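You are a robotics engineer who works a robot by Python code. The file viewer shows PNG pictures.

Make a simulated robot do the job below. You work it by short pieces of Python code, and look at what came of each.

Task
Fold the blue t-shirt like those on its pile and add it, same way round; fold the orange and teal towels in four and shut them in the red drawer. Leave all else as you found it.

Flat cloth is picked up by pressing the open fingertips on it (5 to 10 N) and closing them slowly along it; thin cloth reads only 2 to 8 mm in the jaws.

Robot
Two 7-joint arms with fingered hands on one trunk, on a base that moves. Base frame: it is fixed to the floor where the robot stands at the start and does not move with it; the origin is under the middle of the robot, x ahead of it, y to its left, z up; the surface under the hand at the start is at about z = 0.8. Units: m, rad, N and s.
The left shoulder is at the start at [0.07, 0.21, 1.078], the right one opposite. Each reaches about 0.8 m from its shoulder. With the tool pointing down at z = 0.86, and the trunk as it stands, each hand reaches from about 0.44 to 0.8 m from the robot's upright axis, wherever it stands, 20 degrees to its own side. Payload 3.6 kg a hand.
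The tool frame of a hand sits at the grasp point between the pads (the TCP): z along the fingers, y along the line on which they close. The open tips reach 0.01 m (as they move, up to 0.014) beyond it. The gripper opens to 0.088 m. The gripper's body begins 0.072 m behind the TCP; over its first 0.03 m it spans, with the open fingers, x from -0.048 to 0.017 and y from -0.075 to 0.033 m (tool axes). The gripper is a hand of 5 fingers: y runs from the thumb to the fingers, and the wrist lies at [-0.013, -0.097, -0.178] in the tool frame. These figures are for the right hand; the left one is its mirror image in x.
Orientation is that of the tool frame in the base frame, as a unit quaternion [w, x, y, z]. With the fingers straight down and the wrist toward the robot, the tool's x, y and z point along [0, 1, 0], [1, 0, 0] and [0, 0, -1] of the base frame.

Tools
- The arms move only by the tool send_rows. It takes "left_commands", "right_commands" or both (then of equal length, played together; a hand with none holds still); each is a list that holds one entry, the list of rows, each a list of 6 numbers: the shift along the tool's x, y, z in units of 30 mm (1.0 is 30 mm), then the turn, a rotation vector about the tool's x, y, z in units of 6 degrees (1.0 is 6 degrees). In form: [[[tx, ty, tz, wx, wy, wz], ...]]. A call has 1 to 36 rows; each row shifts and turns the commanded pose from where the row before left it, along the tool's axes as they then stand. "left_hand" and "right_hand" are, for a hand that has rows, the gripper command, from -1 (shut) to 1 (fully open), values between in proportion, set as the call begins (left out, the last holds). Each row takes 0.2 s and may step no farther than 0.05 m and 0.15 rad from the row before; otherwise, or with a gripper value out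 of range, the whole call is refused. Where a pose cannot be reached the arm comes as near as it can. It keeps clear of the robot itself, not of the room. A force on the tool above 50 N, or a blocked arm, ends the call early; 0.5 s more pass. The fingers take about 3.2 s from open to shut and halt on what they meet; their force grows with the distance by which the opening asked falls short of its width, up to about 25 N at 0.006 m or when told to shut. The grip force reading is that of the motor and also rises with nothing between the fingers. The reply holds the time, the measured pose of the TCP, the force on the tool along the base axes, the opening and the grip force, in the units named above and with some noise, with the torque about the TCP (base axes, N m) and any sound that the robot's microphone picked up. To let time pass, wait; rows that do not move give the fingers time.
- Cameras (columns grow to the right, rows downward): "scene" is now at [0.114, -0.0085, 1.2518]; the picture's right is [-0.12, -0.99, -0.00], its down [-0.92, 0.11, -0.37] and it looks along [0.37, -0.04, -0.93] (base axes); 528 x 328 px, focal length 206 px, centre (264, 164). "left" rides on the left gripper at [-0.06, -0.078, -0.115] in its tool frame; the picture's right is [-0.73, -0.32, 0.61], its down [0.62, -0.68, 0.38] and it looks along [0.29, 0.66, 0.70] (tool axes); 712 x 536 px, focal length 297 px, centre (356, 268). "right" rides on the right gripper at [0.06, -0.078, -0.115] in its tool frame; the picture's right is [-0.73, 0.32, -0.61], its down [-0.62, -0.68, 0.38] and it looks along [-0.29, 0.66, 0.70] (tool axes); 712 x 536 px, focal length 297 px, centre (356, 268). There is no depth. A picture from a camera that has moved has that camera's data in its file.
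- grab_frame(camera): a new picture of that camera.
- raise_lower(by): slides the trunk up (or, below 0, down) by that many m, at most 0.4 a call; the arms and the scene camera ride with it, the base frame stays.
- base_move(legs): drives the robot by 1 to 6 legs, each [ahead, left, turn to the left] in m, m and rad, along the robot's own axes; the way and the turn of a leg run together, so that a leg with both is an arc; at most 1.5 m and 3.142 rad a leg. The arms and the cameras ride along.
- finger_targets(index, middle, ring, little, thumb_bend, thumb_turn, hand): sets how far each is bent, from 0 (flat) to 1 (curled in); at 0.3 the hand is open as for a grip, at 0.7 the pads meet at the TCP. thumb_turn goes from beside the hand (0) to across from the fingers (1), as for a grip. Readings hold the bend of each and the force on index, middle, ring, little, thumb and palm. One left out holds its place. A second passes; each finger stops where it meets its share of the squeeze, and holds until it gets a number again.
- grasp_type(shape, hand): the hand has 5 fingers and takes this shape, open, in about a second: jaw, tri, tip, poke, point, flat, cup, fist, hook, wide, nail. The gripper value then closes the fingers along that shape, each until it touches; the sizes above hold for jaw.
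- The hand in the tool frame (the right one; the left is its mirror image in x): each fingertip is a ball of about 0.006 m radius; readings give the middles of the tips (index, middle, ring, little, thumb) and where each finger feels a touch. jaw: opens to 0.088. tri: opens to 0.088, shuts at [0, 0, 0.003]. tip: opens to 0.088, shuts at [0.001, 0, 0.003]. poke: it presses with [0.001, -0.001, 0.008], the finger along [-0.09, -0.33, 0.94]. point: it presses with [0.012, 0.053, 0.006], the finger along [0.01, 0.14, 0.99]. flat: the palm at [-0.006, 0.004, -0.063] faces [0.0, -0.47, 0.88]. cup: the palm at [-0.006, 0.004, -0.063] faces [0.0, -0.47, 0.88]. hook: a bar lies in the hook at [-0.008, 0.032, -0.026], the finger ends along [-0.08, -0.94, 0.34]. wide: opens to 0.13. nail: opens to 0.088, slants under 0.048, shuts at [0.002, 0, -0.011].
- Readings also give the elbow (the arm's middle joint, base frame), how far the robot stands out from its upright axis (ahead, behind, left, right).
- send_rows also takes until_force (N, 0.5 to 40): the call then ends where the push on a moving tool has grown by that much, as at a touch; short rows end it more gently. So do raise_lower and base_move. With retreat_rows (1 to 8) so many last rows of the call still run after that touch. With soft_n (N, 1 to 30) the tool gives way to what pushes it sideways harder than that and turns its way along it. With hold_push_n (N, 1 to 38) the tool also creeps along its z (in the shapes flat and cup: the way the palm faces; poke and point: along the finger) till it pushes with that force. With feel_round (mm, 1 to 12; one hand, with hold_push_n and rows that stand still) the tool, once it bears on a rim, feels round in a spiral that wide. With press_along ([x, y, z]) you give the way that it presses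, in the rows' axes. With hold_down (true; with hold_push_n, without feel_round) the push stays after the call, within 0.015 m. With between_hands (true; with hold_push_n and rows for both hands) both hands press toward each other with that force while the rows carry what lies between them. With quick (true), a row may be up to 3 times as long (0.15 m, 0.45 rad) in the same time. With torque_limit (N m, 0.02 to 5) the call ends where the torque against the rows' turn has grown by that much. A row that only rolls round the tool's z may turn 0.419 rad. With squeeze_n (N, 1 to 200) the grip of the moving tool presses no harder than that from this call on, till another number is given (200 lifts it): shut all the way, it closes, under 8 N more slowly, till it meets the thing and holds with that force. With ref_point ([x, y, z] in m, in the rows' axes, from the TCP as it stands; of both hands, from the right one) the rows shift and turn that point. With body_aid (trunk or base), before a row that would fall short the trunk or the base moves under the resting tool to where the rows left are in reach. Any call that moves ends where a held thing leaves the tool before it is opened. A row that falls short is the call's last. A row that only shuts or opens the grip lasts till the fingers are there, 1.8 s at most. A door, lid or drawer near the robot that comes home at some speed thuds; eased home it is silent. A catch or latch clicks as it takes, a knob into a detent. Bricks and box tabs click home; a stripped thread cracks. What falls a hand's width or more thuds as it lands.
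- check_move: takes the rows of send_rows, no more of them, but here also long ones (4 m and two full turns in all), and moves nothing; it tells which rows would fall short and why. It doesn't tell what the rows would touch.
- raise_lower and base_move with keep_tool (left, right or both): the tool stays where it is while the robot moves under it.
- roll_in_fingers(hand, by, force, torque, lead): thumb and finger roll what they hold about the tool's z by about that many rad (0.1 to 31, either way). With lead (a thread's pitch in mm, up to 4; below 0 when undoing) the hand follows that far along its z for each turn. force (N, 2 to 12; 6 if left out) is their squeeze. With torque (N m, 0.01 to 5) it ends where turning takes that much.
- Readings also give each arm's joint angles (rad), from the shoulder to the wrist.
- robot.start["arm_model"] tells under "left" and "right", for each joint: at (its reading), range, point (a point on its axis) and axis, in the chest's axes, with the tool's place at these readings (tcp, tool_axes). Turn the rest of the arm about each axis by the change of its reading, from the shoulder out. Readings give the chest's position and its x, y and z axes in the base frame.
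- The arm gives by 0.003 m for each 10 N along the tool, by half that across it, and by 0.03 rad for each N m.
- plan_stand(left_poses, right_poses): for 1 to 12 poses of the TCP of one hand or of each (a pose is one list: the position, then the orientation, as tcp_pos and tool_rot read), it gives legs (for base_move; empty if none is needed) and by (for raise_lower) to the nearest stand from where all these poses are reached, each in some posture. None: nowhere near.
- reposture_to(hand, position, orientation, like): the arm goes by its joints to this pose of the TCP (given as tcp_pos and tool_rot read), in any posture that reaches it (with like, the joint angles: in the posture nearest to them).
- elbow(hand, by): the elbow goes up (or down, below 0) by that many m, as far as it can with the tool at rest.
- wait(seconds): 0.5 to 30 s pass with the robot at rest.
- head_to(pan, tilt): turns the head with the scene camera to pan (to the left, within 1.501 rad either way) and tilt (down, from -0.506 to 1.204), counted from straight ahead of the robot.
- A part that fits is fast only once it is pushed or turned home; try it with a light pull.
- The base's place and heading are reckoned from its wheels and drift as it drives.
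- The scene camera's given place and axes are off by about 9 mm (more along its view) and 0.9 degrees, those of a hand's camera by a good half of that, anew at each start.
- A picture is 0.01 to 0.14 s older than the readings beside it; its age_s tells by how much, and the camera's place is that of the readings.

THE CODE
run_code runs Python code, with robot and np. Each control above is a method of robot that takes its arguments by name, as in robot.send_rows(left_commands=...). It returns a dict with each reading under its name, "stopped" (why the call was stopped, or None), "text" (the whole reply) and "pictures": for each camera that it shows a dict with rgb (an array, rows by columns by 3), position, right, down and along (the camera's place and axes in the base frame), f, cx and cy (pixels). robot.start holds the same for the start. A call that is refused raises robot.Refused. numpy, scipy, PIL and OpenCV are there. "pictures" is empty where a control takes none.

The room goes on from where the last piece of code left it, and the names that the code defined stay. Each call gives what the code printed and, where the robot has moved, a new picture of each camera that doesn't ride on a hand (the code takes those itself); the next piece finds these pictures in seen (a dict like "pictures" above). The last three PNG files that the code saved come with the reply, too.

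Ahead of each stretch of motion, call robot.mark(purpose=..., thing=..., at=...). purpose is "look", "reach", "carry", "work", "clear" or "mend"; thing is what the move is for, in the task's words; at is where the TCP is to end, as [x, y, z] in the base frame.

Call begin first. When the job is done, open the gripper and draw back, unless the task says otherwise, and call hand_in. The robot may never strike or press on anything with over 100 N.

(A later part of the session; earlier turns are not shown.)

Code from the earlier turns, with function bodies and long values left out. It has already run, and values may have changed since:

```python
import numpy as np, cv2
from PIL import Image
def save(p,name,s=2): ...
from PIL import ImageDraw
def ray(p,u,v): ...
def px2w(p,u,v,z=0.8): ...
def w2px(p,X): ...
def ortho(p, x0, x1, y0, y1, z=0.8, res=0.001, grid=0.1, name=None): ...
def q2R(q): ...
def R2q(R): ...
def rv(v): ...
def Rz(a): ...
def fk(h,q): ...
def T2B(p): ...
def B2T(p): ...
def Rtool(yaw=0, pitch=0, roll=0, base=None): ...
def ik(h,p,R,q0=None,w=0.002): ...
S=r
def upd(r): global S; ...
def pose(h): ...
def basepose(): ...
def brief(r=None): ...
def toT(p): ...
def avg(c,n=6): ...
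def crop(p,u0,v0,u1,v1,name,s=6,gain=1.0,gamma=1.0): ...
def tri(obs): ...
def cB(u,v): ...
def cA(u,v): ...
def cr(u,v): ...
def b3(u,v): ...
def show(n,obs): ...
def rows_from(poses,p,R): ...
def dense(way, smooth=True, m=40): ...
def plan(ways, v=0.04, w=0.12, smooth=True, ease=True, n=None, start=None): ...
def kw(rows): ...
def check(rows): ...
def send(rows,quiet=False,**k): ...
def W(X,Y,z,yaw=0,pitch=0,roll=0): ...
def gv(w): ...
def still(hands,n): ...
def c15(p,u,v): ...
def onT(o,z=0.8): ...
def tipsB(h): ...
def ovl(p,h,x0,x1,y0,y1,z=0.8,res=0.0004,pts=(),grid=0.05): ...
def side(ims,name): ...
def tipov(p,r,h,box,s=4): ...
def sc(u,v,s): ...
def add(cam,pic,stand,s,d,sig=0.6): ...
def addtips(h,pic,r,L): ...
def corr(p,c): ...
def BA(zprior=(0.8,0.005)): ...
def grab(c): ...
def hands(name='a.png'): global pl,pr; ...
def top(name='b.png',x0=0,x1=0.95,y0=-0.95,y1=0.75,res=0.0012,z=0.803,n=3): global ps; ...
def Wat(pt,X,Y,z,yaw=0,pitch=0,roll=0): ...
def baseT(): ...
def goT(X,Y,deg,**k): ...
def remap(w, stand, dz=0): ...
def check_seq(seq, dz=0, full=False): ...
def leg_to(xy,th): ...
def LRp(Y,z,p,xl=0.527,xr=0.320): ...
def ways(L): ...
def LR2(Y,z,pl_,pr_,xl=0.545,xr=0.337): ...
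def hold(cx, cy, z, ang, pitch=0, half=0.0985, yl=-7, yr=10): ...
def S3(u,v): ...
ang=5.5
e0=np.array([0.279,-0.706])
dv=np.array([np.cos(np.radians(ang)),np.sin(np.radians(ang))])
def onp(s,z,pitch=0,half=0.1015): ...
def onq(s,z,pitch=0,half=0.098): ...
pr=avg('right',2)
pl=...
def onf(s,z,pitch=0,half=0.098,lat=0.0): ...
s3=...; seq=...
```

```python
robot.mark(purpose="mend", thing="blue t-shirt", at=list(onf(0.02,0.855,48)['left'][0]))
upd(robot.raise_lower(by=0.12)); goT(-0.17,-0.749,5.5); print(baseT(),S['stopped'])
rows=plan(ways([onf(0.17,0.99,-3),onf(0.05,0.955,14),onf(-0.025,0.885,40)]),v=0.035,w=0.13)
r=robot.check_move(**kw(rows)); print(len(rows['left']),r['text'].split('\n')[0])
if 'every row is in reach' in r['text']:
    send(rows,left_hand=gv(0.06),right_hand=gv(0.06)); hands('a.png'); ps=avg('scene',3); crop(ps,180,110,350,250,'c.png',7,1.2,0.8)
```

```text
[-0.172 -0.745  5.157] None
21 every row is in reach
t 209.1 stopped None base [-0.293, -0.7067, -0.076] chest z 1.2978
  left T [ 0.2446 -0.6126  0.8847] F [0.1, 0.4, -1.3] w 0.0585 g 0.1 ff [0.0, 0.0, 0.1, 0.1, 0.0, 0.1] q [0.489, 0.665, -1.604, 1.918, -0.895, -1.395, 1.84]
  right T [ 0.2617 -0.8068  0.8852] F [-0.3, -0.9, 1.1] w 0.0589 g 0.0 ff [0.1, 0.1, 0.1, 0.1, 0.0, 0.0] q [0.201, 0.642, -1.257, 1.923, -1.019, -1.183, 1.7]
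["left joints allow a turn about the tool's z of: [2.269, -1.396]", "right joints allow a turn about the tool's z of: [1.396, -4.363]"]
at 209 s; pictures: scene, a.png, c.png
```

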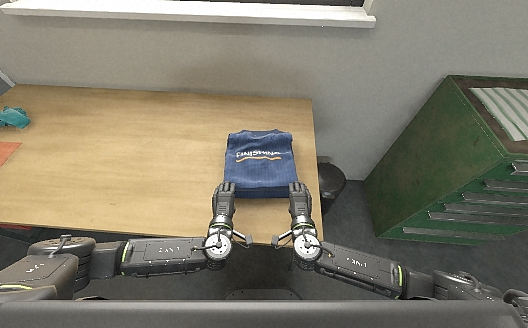

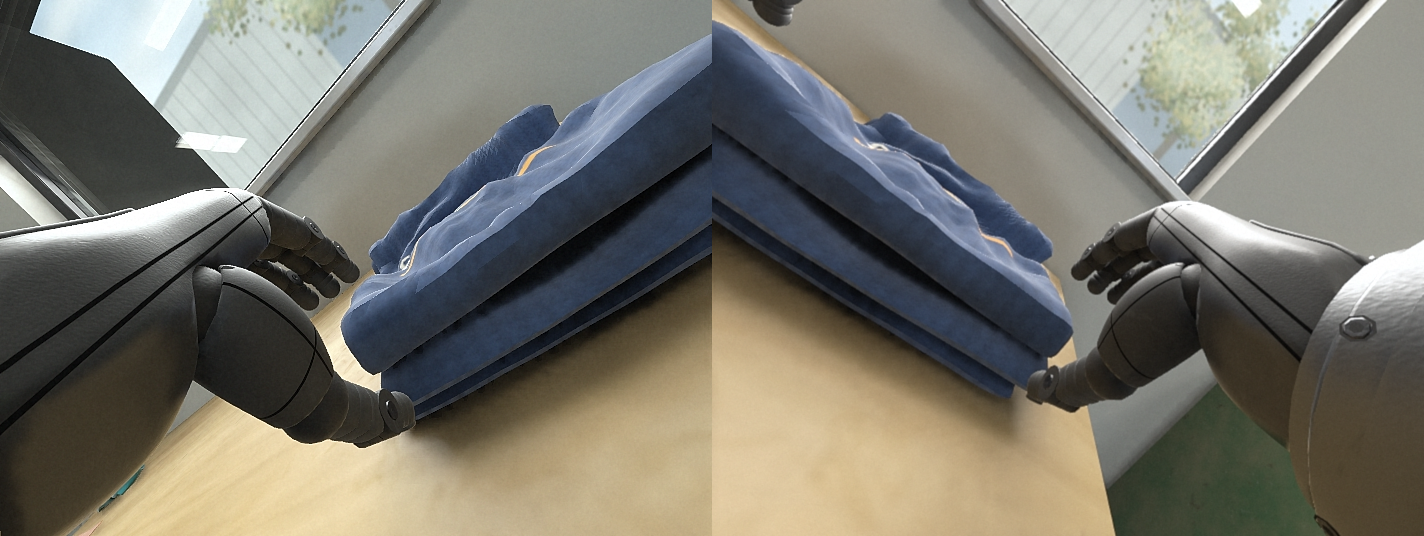

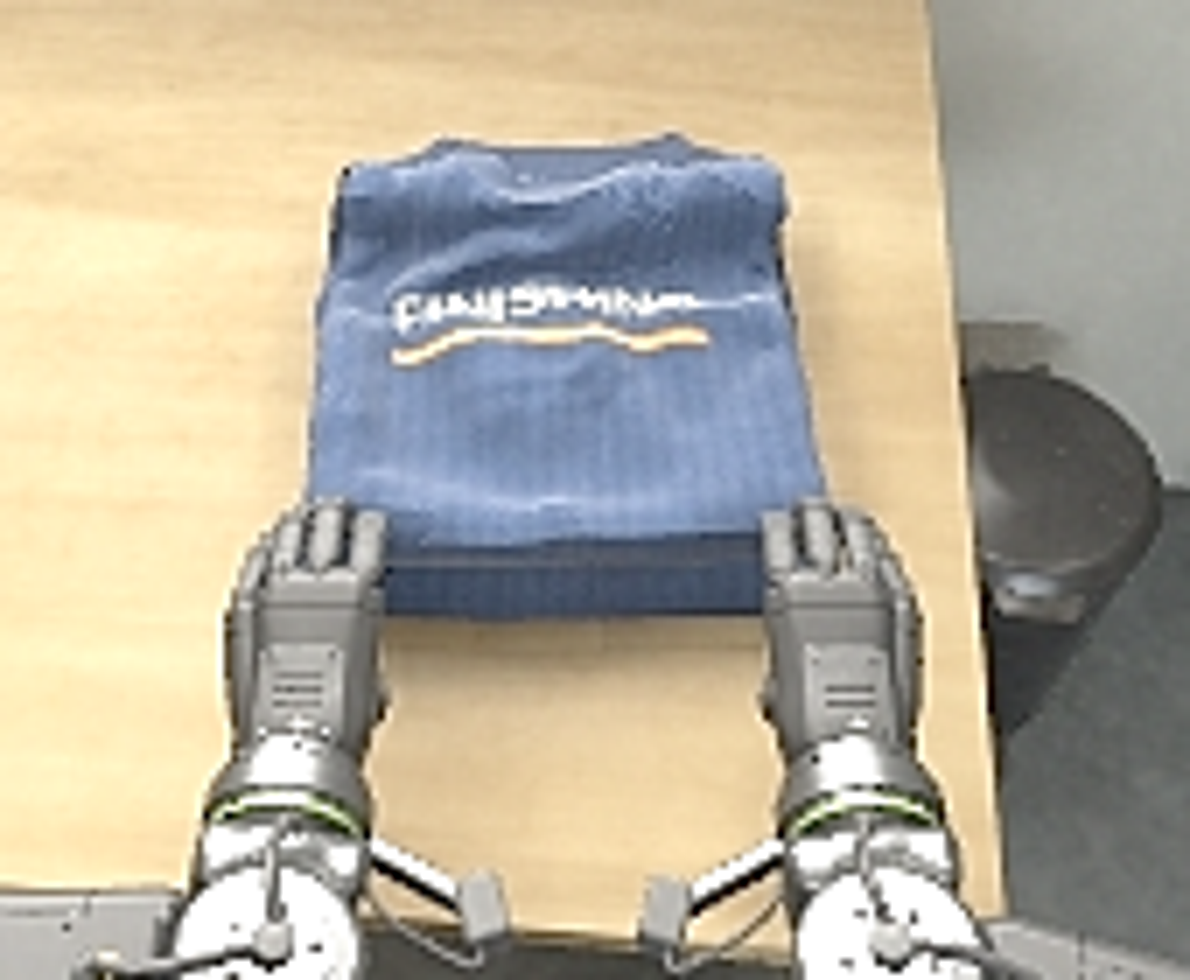

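```python
def planeview(p,O,U,V,u0,u1,v0,v1,res=0.0004,grid=0.02,pts=()):
    # O,U,V in table frame; picture right = +U, up = +V
    p=toT(p); us=np.arange(u0,u1,res); vs=np.arange(v1,v0,-res); Vv,Uu=np.meshgrid(vs,us,indexing='ij')
    X=np.array(O)+Uu[...,None]*np.array(U)+Vv[...,None]*np.array(V)
    u,v,a=w2px(p,X); u[a<=0.01]=-10
    rgb=(255*(np.clip(np.asarray(p['rgb'],float)*1.2/255,0,1))**0.7).astype(np.uint8)
    im=Image.fromarray(cv2.remap(rgb,u.astype(np.float32),v.astype(np.float32),cv2.INTER_CUBIC)); d=ImageDraw.Draw(im,'RGBA')
    for g in np.arange(np.ceil(u0/grid)*grid,u1,grid): c=(g-u0)/res; d.line([(c,0),(c,im.height)],fill=(255,255,0,70)); d.text((c+2,2),'%.2f'%g,fill=(255,0,0,255))
    for g in np.arange(np.ceil(v0/grid)*grid,v1,grid): r=(v1-g)/res; d.line([(0,r),(im.width,r)],fill=(255,255,0,70)); d.text((2,r-11),'%.2f'%g,fill=(255,0,0,255))
    return im
def stack(ims,name):
    o=Image.new('RGB',(max(i.width for i in ims),sum(i.height for i in ims))); y=0
    for i in ims: o.paste(i,(0,y)); y+=i.height
    o.save(name)
Ur=np.array([dv[1],-dv[0],0])
O=np.r_[e0+0.008*dv,0]
stack([planeview(p,O,Ur,[0,0,1],-0.18,0.18,0.79,0.91,res=0.0003) for p in (pl,pr)],'a.png')
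def sl(X): d=np.array(X[:2])-e0; return np.round([d@dv,d@Ur[:2],X[2]],4)
def c7(u,v): return (ps,180+u/7-0.5,110+v/7-0.5)
for z in [0.83,0.84,0.85,0.86]: print(z,sl(B2T(px2w(*c7(570,563),z=z))),sl(B2T(px2w(*c7(570,540),z=z))),sl(B2T(px2w(*c7(570,617),z=z))))
print(np.round(B2T(pl['position']),3),sl(B2T(pl['position'])),sl(B2T(pr['position'])))
```

```text
0.83 [ 0.0247 -0.0023  0.83  ] [ 0.0383 -0.0024  0.83  ] [-0.006 -0.002  0.83 ]
0.84 [ 0.0194 -0.0021  0.84  ] [ 0.0328 -0.0022  0.84  ] [-0.0108 -0.0019  0.84  ]
0.85 [ 0.0141 -0.002   0.85  ] [ 0.0273 -0.0021  0.85  ] [-0.0157 -0.0018  0.85  ]
0.86 [ 0.0088 -0.0019  0.86  ] [ 0.0218 -0.002   0.86  ] [-0.0205 -0.0017  0.86  ]
[ 0.13  -0.678  0.922] [-0.1454 -0.042   0.9224] [-0.1655  0.0379  0.9219]
at 209 s; pictures: a.png
```

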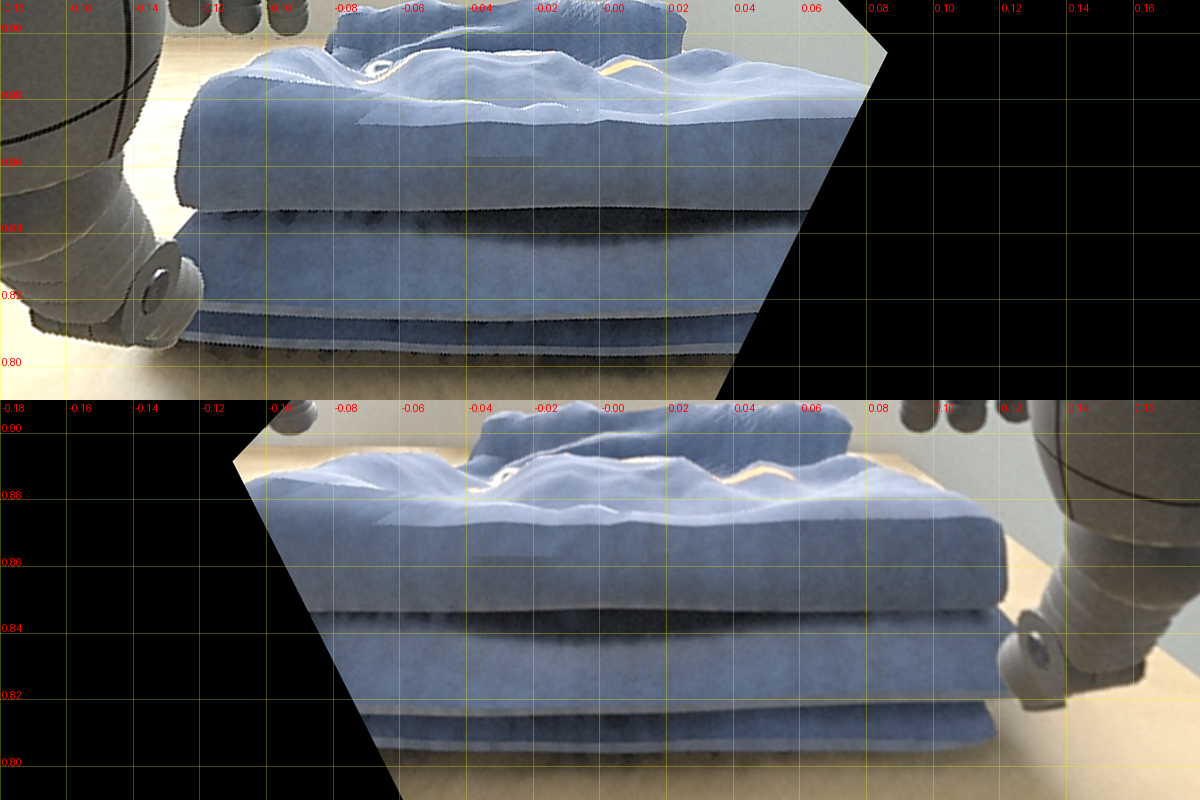

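```python
def thumbat(s,z,pitch,w=0.031,half=0.095):
    a=np.radians(pitch); return onf(s+w*np.cos(a)-0.002*np.sin(a),z+w*np.sin(a)+0.002*np.cos(a),pitch,half,lat=0.002)
rows=plan(ways([thumbat(-0.012,0.853,38),thumbat(0.004,0.849,38),thumbat(0.024,0.849,38)]),v=0.008)
r=robot.check_move(**kw(rows)); print(len(rows['left']),r['text'].split('\n')[0])
if 'every row is in reach' in r['text']:
    send(rows,left_hand=gv(0.05),right_hand=gv(0.05)); hands('a.png'); print(S['left_fingertips'])
```

```text
11 every row is in reach
t 211.7 stopped None base [-0.293, -0.7067, -0.076] chest z 1.2984
  left T [ 0.3168 -0.6048  0.8703] F [0.9, 0.0, -0.8] w 0.0495 g 0.0 ff [0.0, 0.1, 0.1, 0.0, 0.1, 0.1] q [0.436, 0.581, -1.34, 1.716, -0.833, -1.126, 1.754]
  right T [ 0.3348 -0.794   0.8698] F [-1.8, -0.3, -0.2] w 0.0507 g 0.0 ff [0.0, 0.1, 0.0, 0.0, 0.1, 0.0] q [0.332, 0.534, -1.199, 1.703, -0.885, -1.052, 1.676]
["left joints allow a turn about the tool's z of: [2.094, -1.396]", "right joints allow a turn about the tool's z of: [1.222, -2.094]"]
[[-0.0046, 0.031, 0.004], [0.0091, 0.0309, 0.0029], [0.023, 0.0318, 0.0001], [0.036, 0.0327, -0.0099], [0.0007, -0.0317, 0.0025]]
at 212 s; pictures: scene, a.png
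```

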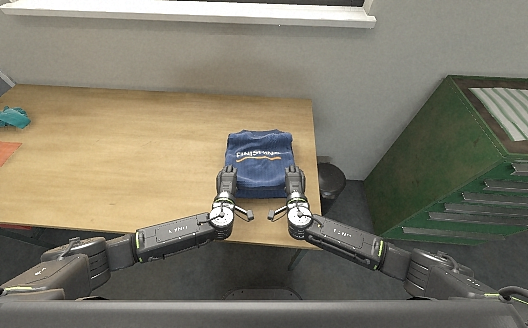

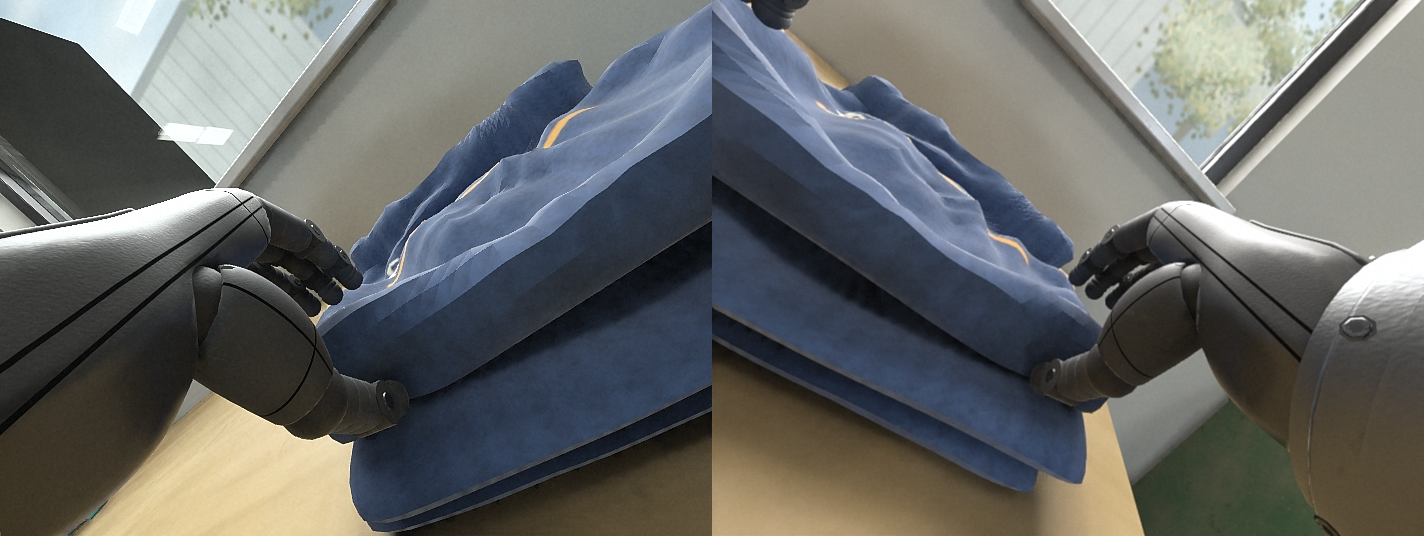

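```python
send(plan(ways([onf(0.049,0.860,27,0.095,0.002),onf(0.041,0.858,30,0.095,0.002)]),n=11,ease=False),left_hand=-1,right_hand=-1); hands('a.png')
send(plan(ways([onf(0.045,0.885,30,0.095,0.002),onf(0.06,0.93,28,0.095,0.002)]),v=0.014)); hands('b.png'); ps=avg('scene',3); crop(ps,180,110,350,250,'c.png',7,1.2,0.8)
```

```text
t 215.1 stopped None base [-0.2929, -0.7067, -0.076] chest z 1.2984
  left T [ 0.3111 -0.6048  0.8581] F [0.8, 0.9, -0.7] w 0.0 g 24.9 ff [0.0, 0.0, 0.1, 0.0, 0.1, 0.0] q [0.449, 0.592, -1.316, 1.747, -0.644, -1.1, 1.648]
  right T [ 0.3294 -0.7943  0.858 ] F [-1.2, 0.6, 1.2] w 0.0 g 24.9 ff [0.0, 0.0, 0.0, 0.1, 0.0, 0.1] q [0.346, 0.545, -1.176, 1.738, -0.677, -1.04, 1.55]
["left joints allow a turn about the tool's z of: [2.094, -1.222]", "right joints allow a turn about the tool's z of: [1.222, -2.094]"]
t 217.7 stopped None base [-0.293, -0.7067, -0.076] chest z 1.2984
  left T [ 0.3288 -0.6041  0.9302] F [0.6, 1.2, -1.3] w 0.0 g 24.9 ff [0.0, 0.0, 0.0, 0.0, 0.0, 0.0] q [0.552, 0.639, -1.257, 1.939, -0.414, -1.21, 1.457]
  right T [ 0.3475 -0.7934  0.9293] F [-1.2, -0.9, -0.8] w 0.0 g 25.4 ff [0.0, 0.1, 0.0, 0.0, 0.1, 0.0] q [0.447, 0.592, -1.126, 1.929, -0.44, -1.159, 1.356]
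["left joints allow a turn about the tool's z of: [1.745, -0.873]", "right joints allow a turn about the tool's z of: [0.873, -1.745]"]
at 219 s; pictures: scene, a.png, b.png, c.png
```

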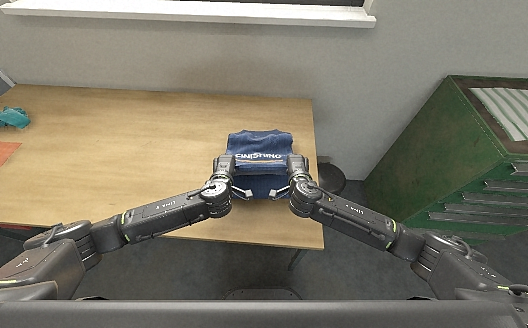

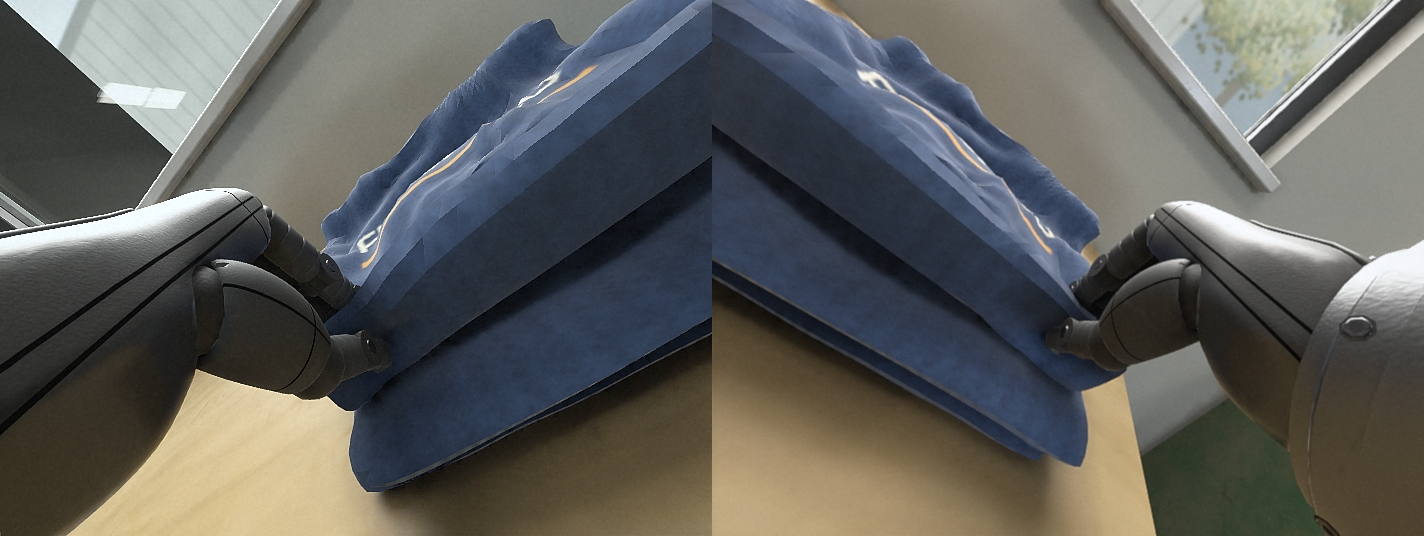

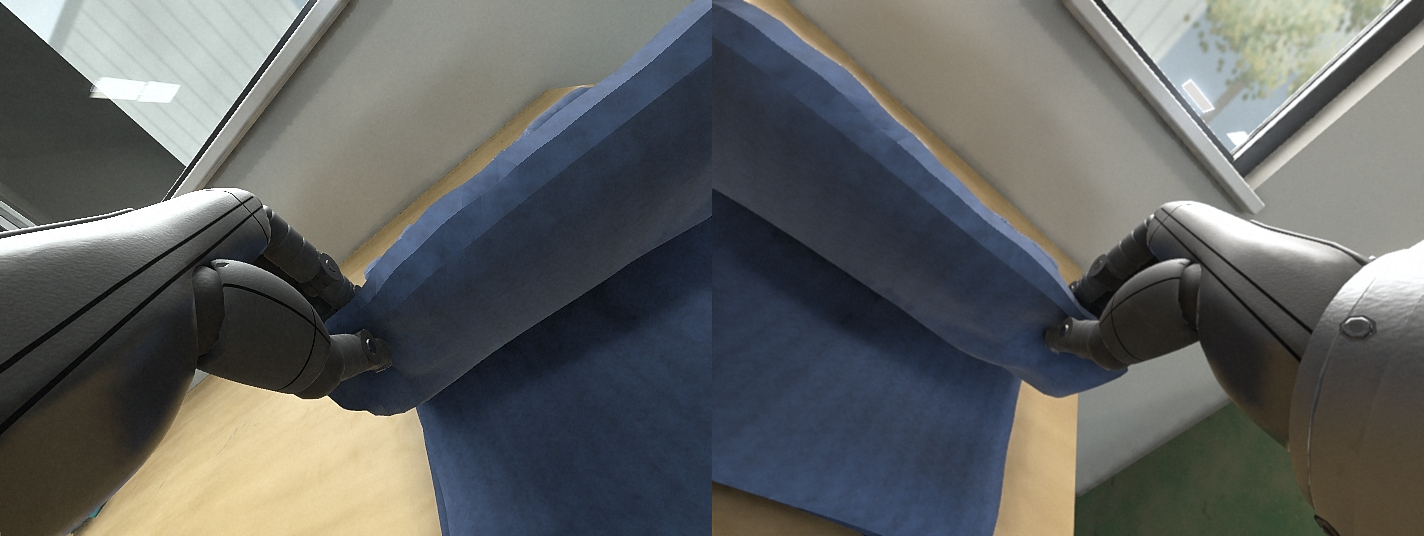

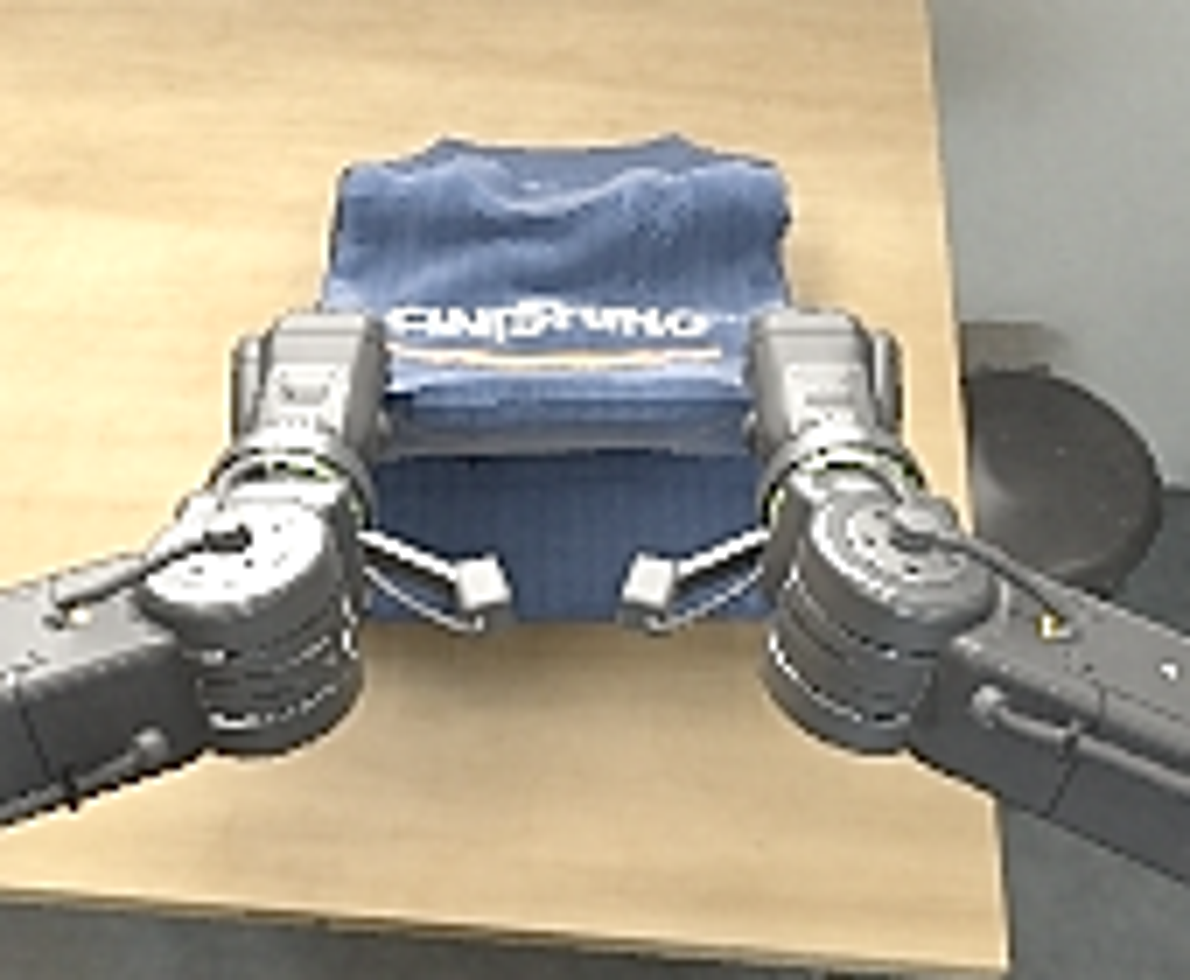

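```python
def of(s,z,p): return onf(s,z,p,0.096,0.002)
rows=plan(ways([of(0.11,1.02,24),of(0.20,1.125,16),of(0.30,1.195,10)]),v=0.025)
r=robot.check_move(**kw(rows)); print(len(rows['left']),r['text'].split('\n')[0])
if 'every row is in reach' in r['text']:
    send(rows); hands('a.png'); ps=avg('scene',3); crop(ps,180,50,350,220,'c.png',6,1.3,0.7)
```

```text
16 every row is in reach
t 226.6 stopped None base [-0.293, -0.7067, -0.076] chest z 1.2983
  left T [ 0.5689 -0.5788  1.194 ] F [-0.4, 0.3, -1.9] w 0.0 g 25.1 ff [0.1, 0.0, 0.1, 0.1, 0.0, 0.0] q [1.426, 0.194, -0.97, 0.906, 0.635, -1.215, 0.59]
  right T [ 0.5883 -0.7701  1.1947] F [-1.4, -0.3, -0.2] w 0.0 g 24.8 ff [0.1, 0.0, 0.1, 0.1, 0.0, 0.0] q [1.436, 0.168, -0.977, 0.874, 0.639, -1.201, 0.585]
["left joints allow a turn about the tool's z of: [0.873, -0.698]", "right joints allow a turn about the tool's z of: [0.698, -0.698]"]
at 227 s; pictures: scene, a.png, c.png
```

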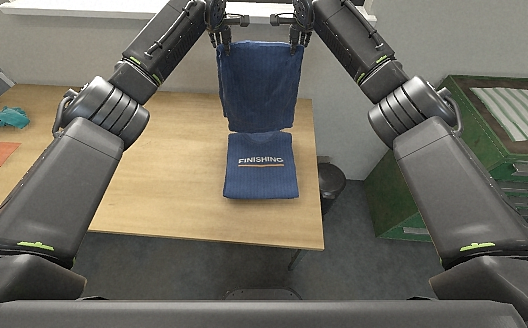

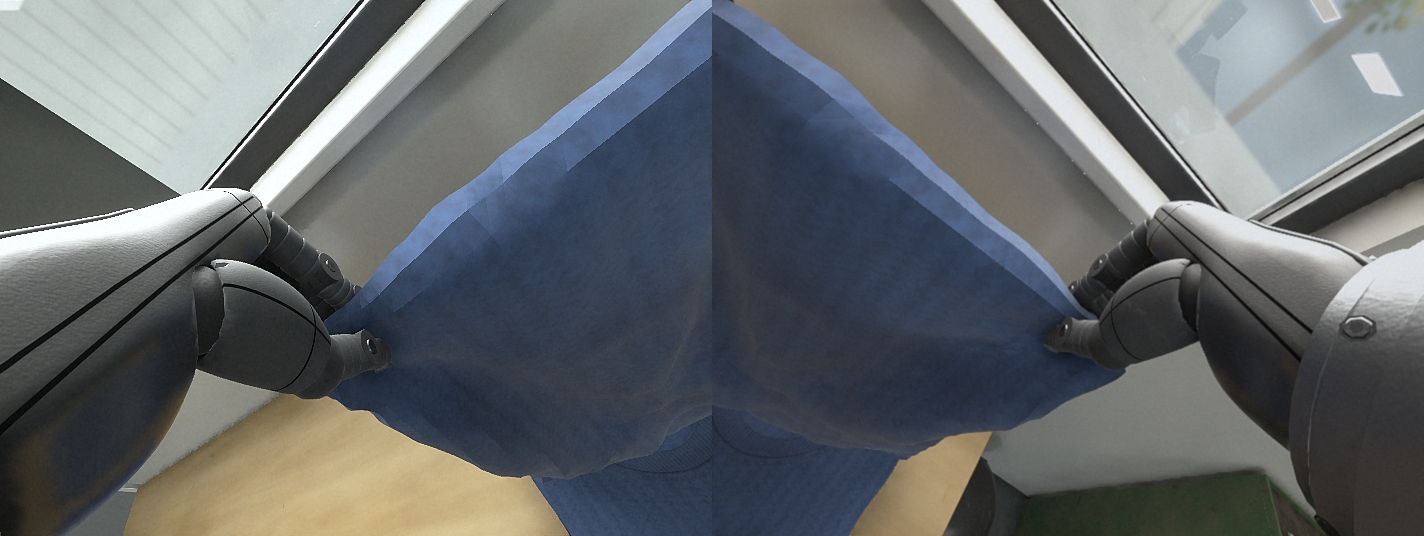

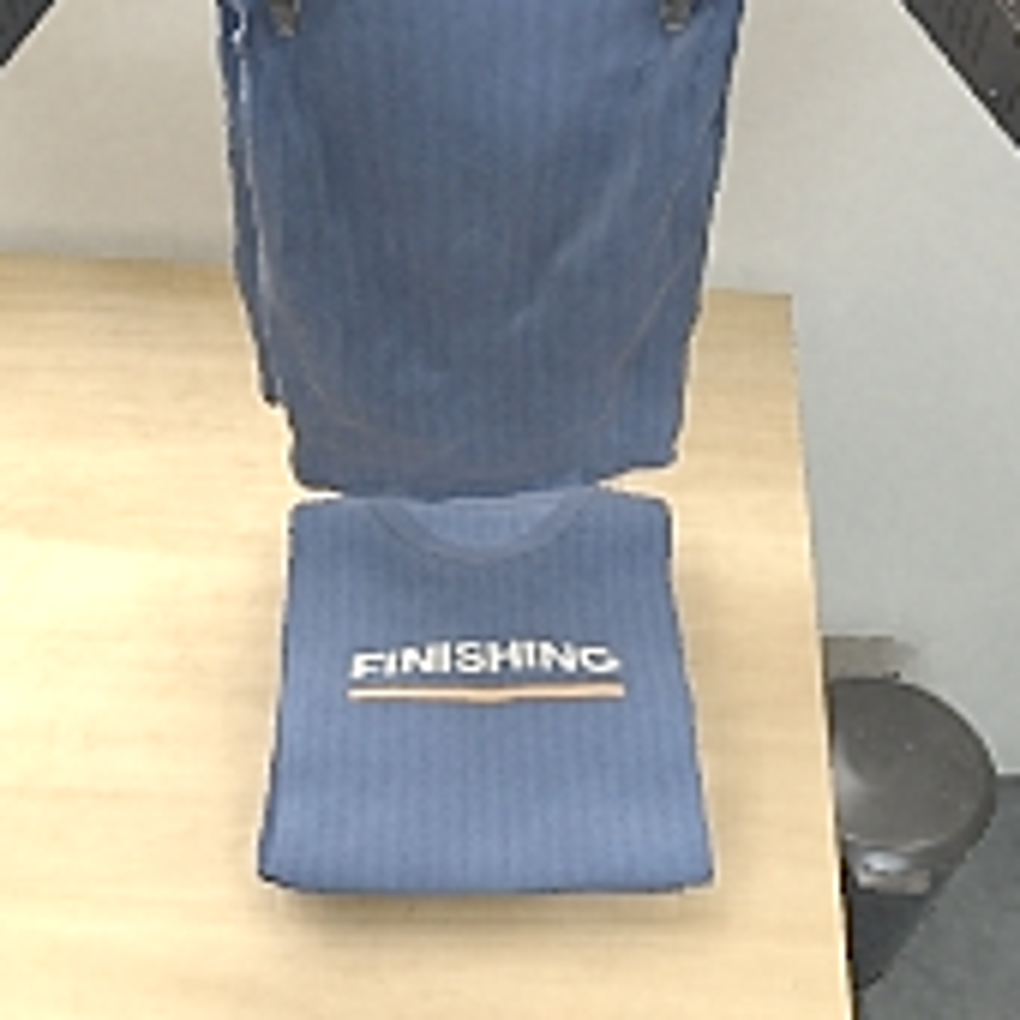

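```python
def c6(u,v): return (ps,180+u/6-0.5,50+v/6-0.5)
for n,o in [('botL',[c6(297,483),(pl,520,477)]),('botR',[c6(675,463),(pr,190,460)]),('shL',[c6(268,403),(pl,357,410)])]:
    X,e=tri(o); print(n,sl(B2T(X)),e)
for n,(u,v),z in [('pile farL',(295,505),0.82),('pile farR',(665,500),0.82),('pile nearL',(260,875),0.83),('pile nearR',(712,882),0.83)]:
    print(n,sl(B2T(px2w(*c6(u,v),z=z))))
crop(ps,205,90,310,145,'a.png',12,1.5,0.7)
```

```text
botL [ 0.2878 -0.1435  0.8711] [0.0059, 0.0059]
botR [0.2859 0.1228 0.8908] [0.0014, 0.0014]
shL [ 0.3329 -0.1891  0.9812] [0.0711, 0.0711]
pile farL [ 0.3135 -0.1485  0.82  ]
pile farR [0.319  0.1274 0.82  ]
pile nearL [ 0.005 -0.138  0.83 ]
pile nearR [4.000e-04 1.304e-01 8.300e-01]
at 227 s; pictures: a.png
```

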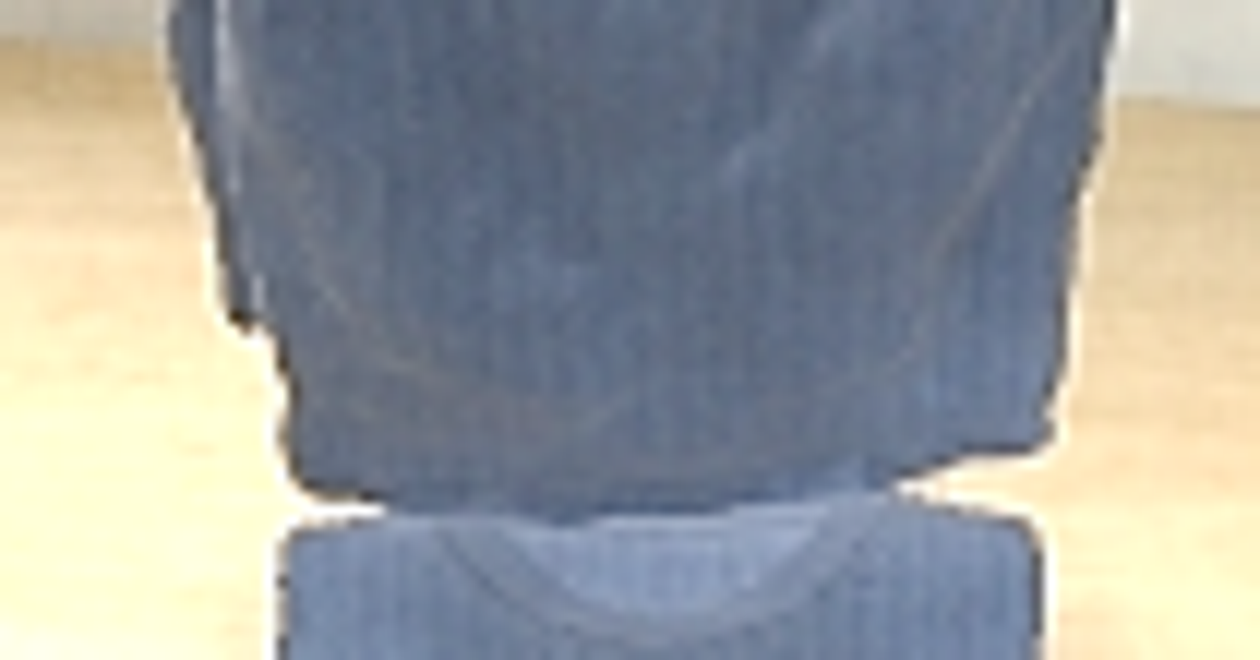

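```python
robot.mark(purpose="carry", thing="blue t-shirt", at=list(of(0.022,0.868,32)['left'][0]))
def og(s,z,p): return onf(s,z,p,0.096,0.004+0.012*s)
rows=plan(ways([og(0.335,1.172,12),og(0.31,1.138,14),og(0.245,1.10,18),og(0.165,1.04,24),og(0.09,0.965,29),og(0.045,0.905,32)]),v=0.02)
r=robot.check_move(**kw(rows)); print(len(rows['left']),r['text'].split('\n')[0])
if 'every row is in reach' in r['text']:
    send(rows); hands('a.png'); ps=avg('scene',3); crop(ps,180,100,350,240,'c.png',7,1.2,0.8)
```

```text
24 every row is in reach
t 232.8 stopped None base [-0.2929, -0.7067, -0.076] chest z 1.2983
  left T [ 0.3128 -0.6032  0.9059] F [1.2, 0.9, -1.7] w 0.0 g 24.8 ff [0.0, 0.0, 0.1, 0.0, 0.0, 0.0] q [0.452, 0.634, -1.26, 1.899, -0.602, -1.169, 1.55]
  right T [ 0.3306 -0.7924  0.9058] F [-0.1, -0.2, 0.4] w 0.0 g 25.3 ff [0.0, 0.0, 0.0, 0.0, 0.0, 0.0] q [0.499, 0.616, -1.318, 1.887, -0.588, -1.196, 1.567]
["left joints allow a turn about the tool's z of: [1.92, -1.047]", "right joints allow a turn about the tool's z of: [1.047, -1.92]"]
at 233 s; pictures: scene, a.png, c.png
```

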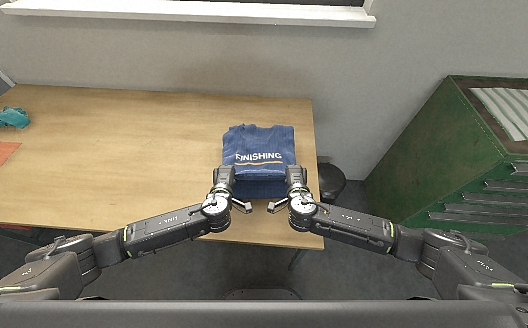

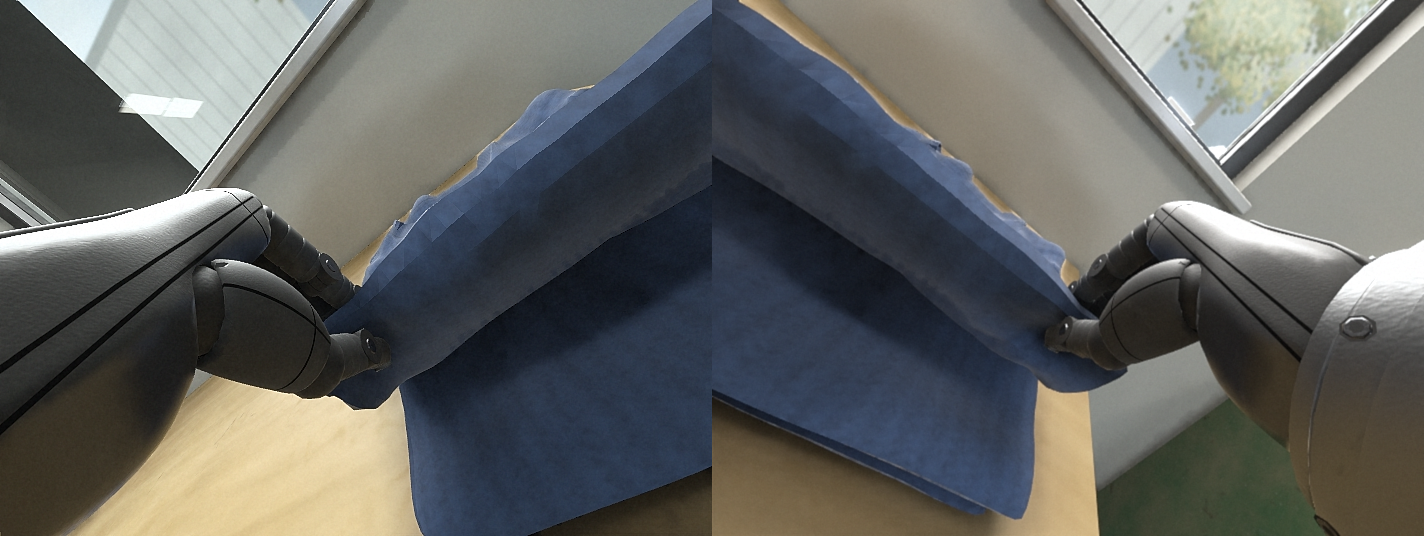

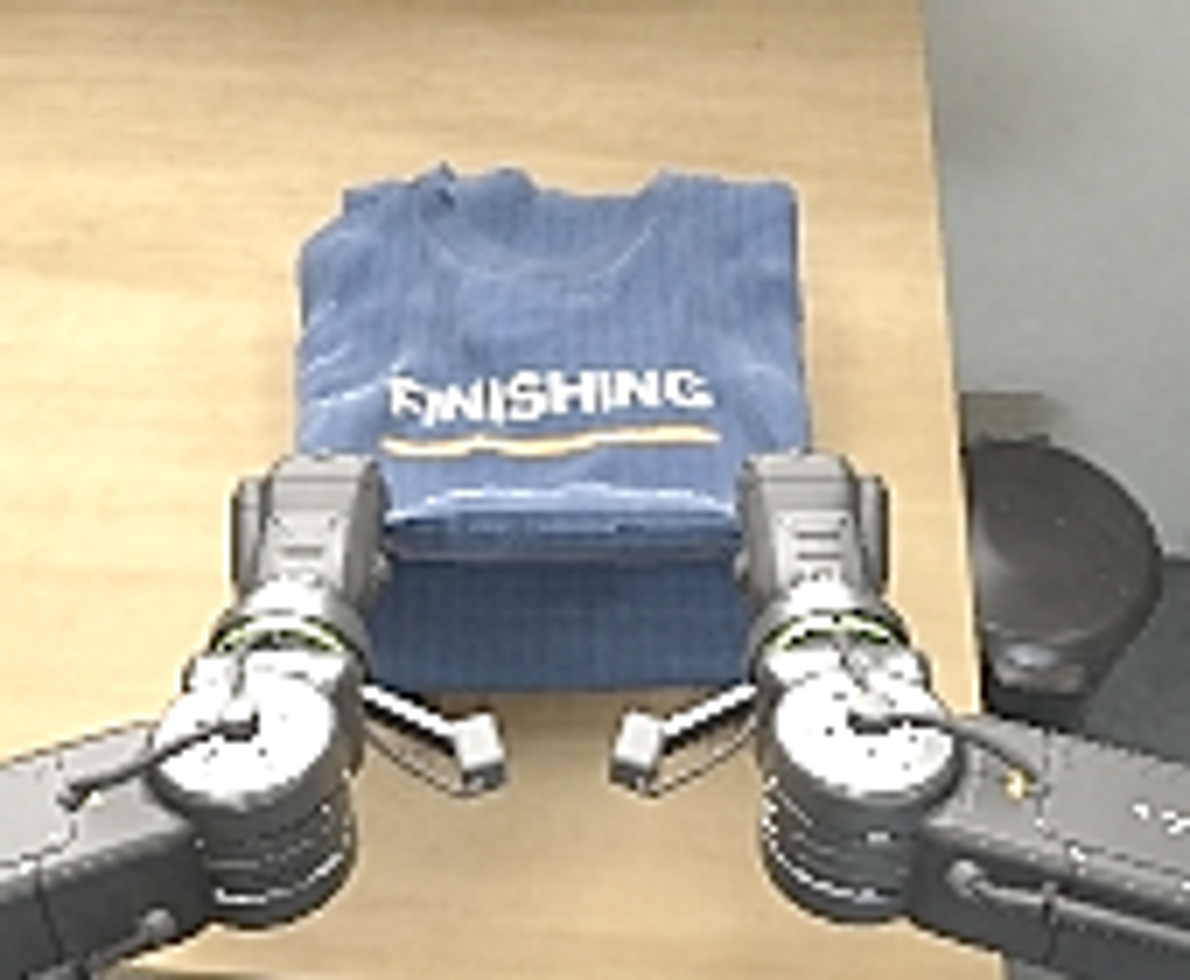

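```python
send(plan(ways([og(0.027,0.882,33),og(0.019,0.866,34)]),v=0.012),quiet=True)
robot.mark(purpose="clear", thing="blue t-shirt", at=list(og(-0.04,0.93,30)['left'][0]))
send(plan(ways([og(0.012,0.872,36)]),n=8,ease=False),left_hand=gv(0.055),right_hand=gv(0.055),quiet=True)
rows=plan(ways([og(-0.02,0.885,34),og(-0.035,0.94,22)]),v=0.02)
r=robot.check_move(**kw(rows)); print(len(rows['left']),r['text'].split('\n')[0])
send(rows); hands('a.png'); ps=avg('scene',4); crop(ps,180,100,350,240,'c.png',7,1.2,0.8); top(res=0.0006,x0=0.15,x1=0.72,y0=-0.95,y1=-0.42,z=0.85);
```

```text
6 every row is in reach
t 239.5 stopped None base [-0.2929, -0.7067, -0.076] chest z 1.2977
  left T [ 0.2342 -0.6099  0.9395] F [0.9, 0.1, -1.1] w 0.0546 g 0.1 ff [0.1, 0.0, 0.1, 0.1, 0.0, 0.1] q [0.182, 0.644, -1.018, 2.239, -0.466, -1.325, 1.208]
  right T [ 0.2526 -0.8016  0.9397] F [-0.3, -0.4, 0.2] w 0.0566 g 0.1 ff [0.1, 0.1, 0.0, 0.0, 0.0, 0.0] q [0.19, 0.62, -1.026, 2.229, -0.464, -1.33, 1.204]
["left joints allow a turn about the tool's z of: [5.061, -0.873]", "right joints allow a turn about the tool's z of: [0.873, -5.061]"]
at 240 s; pictures: scene, a.png, c.png, b.png
```

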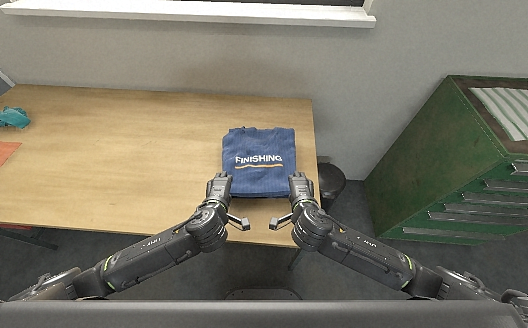

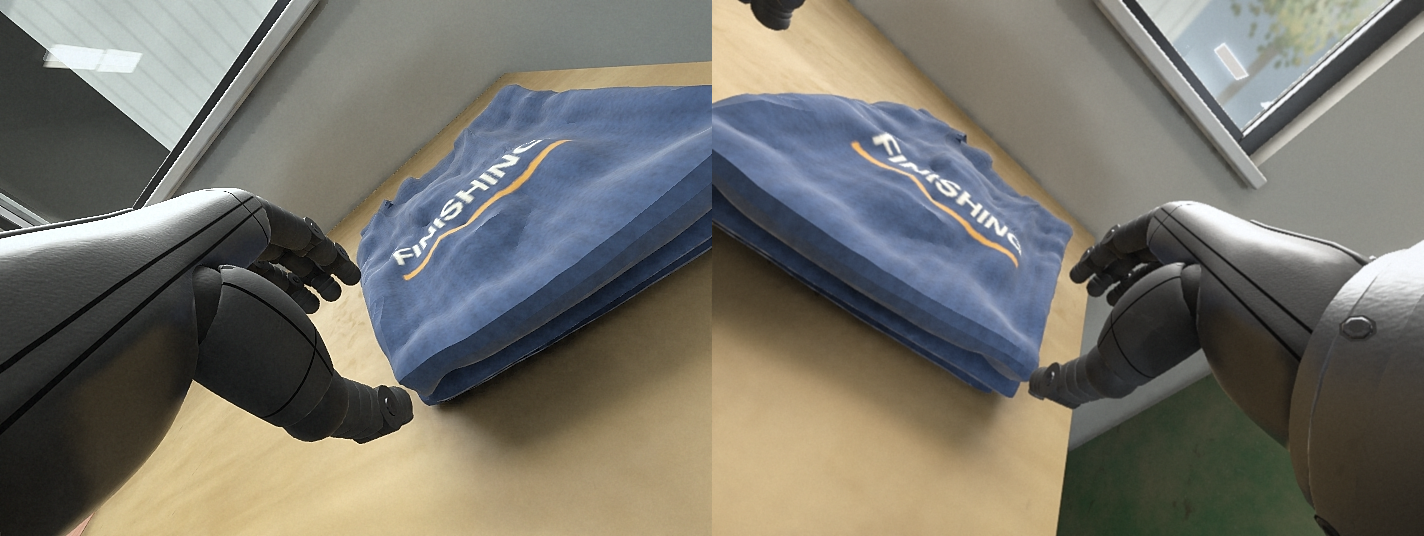

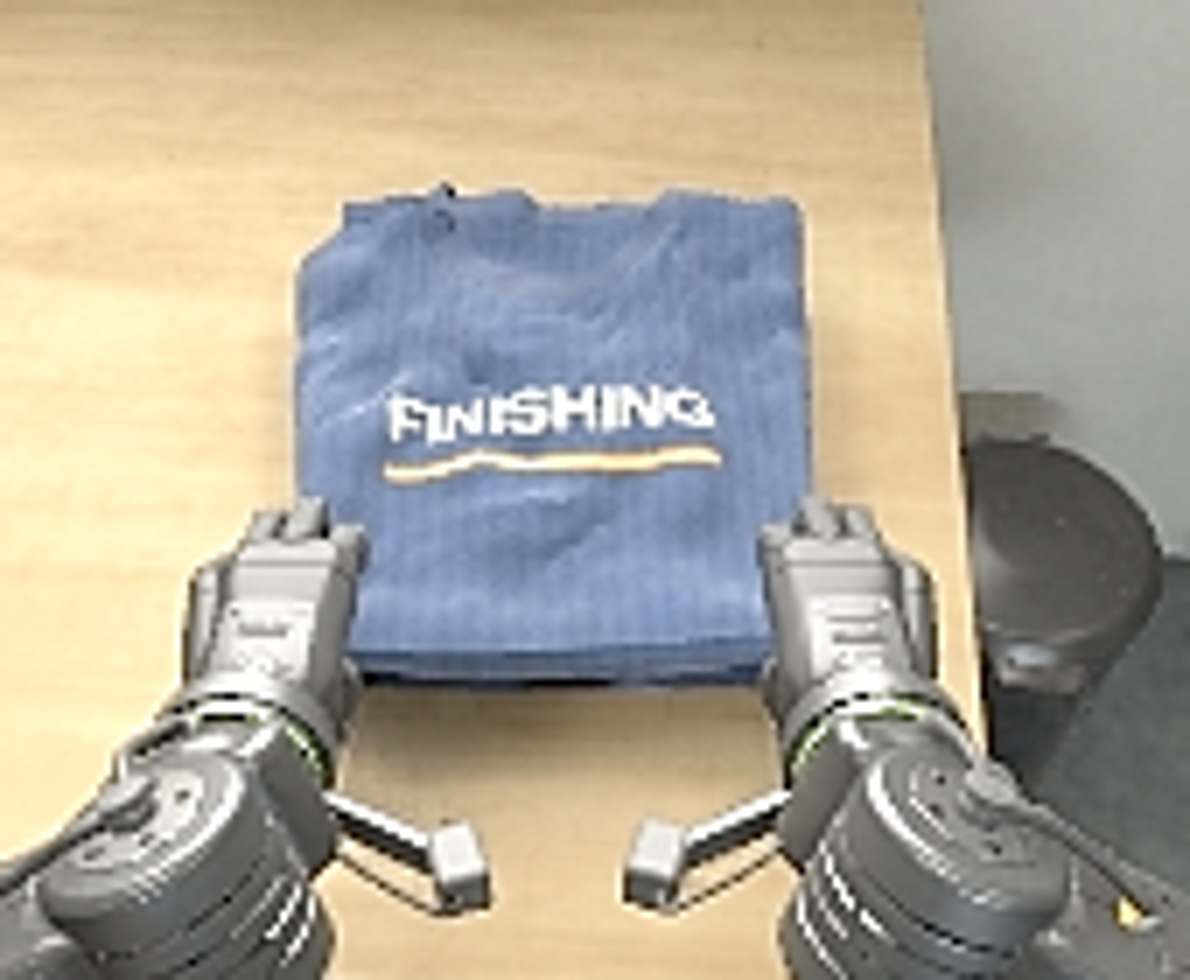

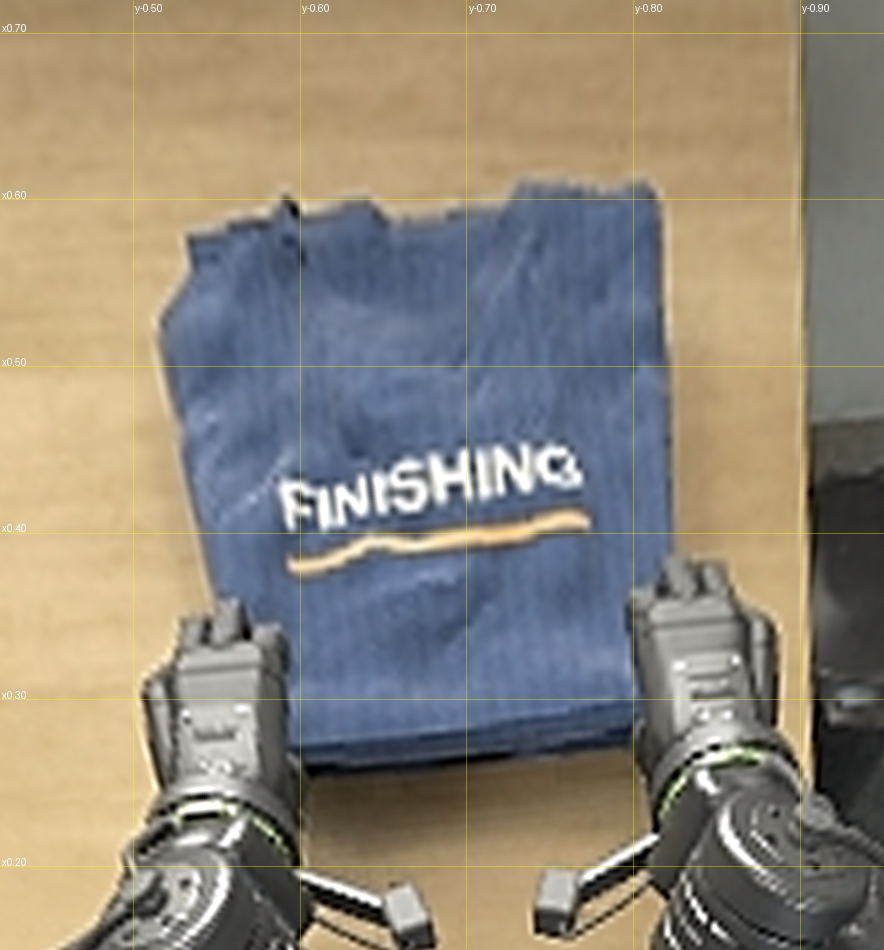

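```python
robot.mark(purpose="look", thing="blue t-shirt", at=list(T2B([0.38,-0.32,0.94])))
goT(-0.03,-0.30,-22); print(baseT()); brief()
ps=avg('scene',6); crop(ps,270,120,400,240,'c.png',9,1.3,0.7); hands('a.png')
```

```text
[ -0.041  -0.31  -20.856]
t 242.8 stopped None base [-0.0914, -0.2992, -0.53] chest z 1.2977
  left T [ 0.3914 -0.3623  0.9394] F [0.1, 0.7, -0.5] w 0.0546 g 0.0 ff [0.0, 0.0, 0.0, 0.0, 0.0, 0.0] q [0.182, 0.644, -1.018, 2.239, -0.466, -1.323, 1.211]
  right T [ 0.324  -0.5422  0.9397] F [-1.2, -0.3, 0.2] w 0.0566 g 0.0 ff [0.2, 0.1, 0.0, 0.0, 0.0, 0.0] q [0.19, 0.62, -1.026, 2.229, -0.466, -1.33, 1.206]
at 243 s; pictures: scene, c.png, a.png
```

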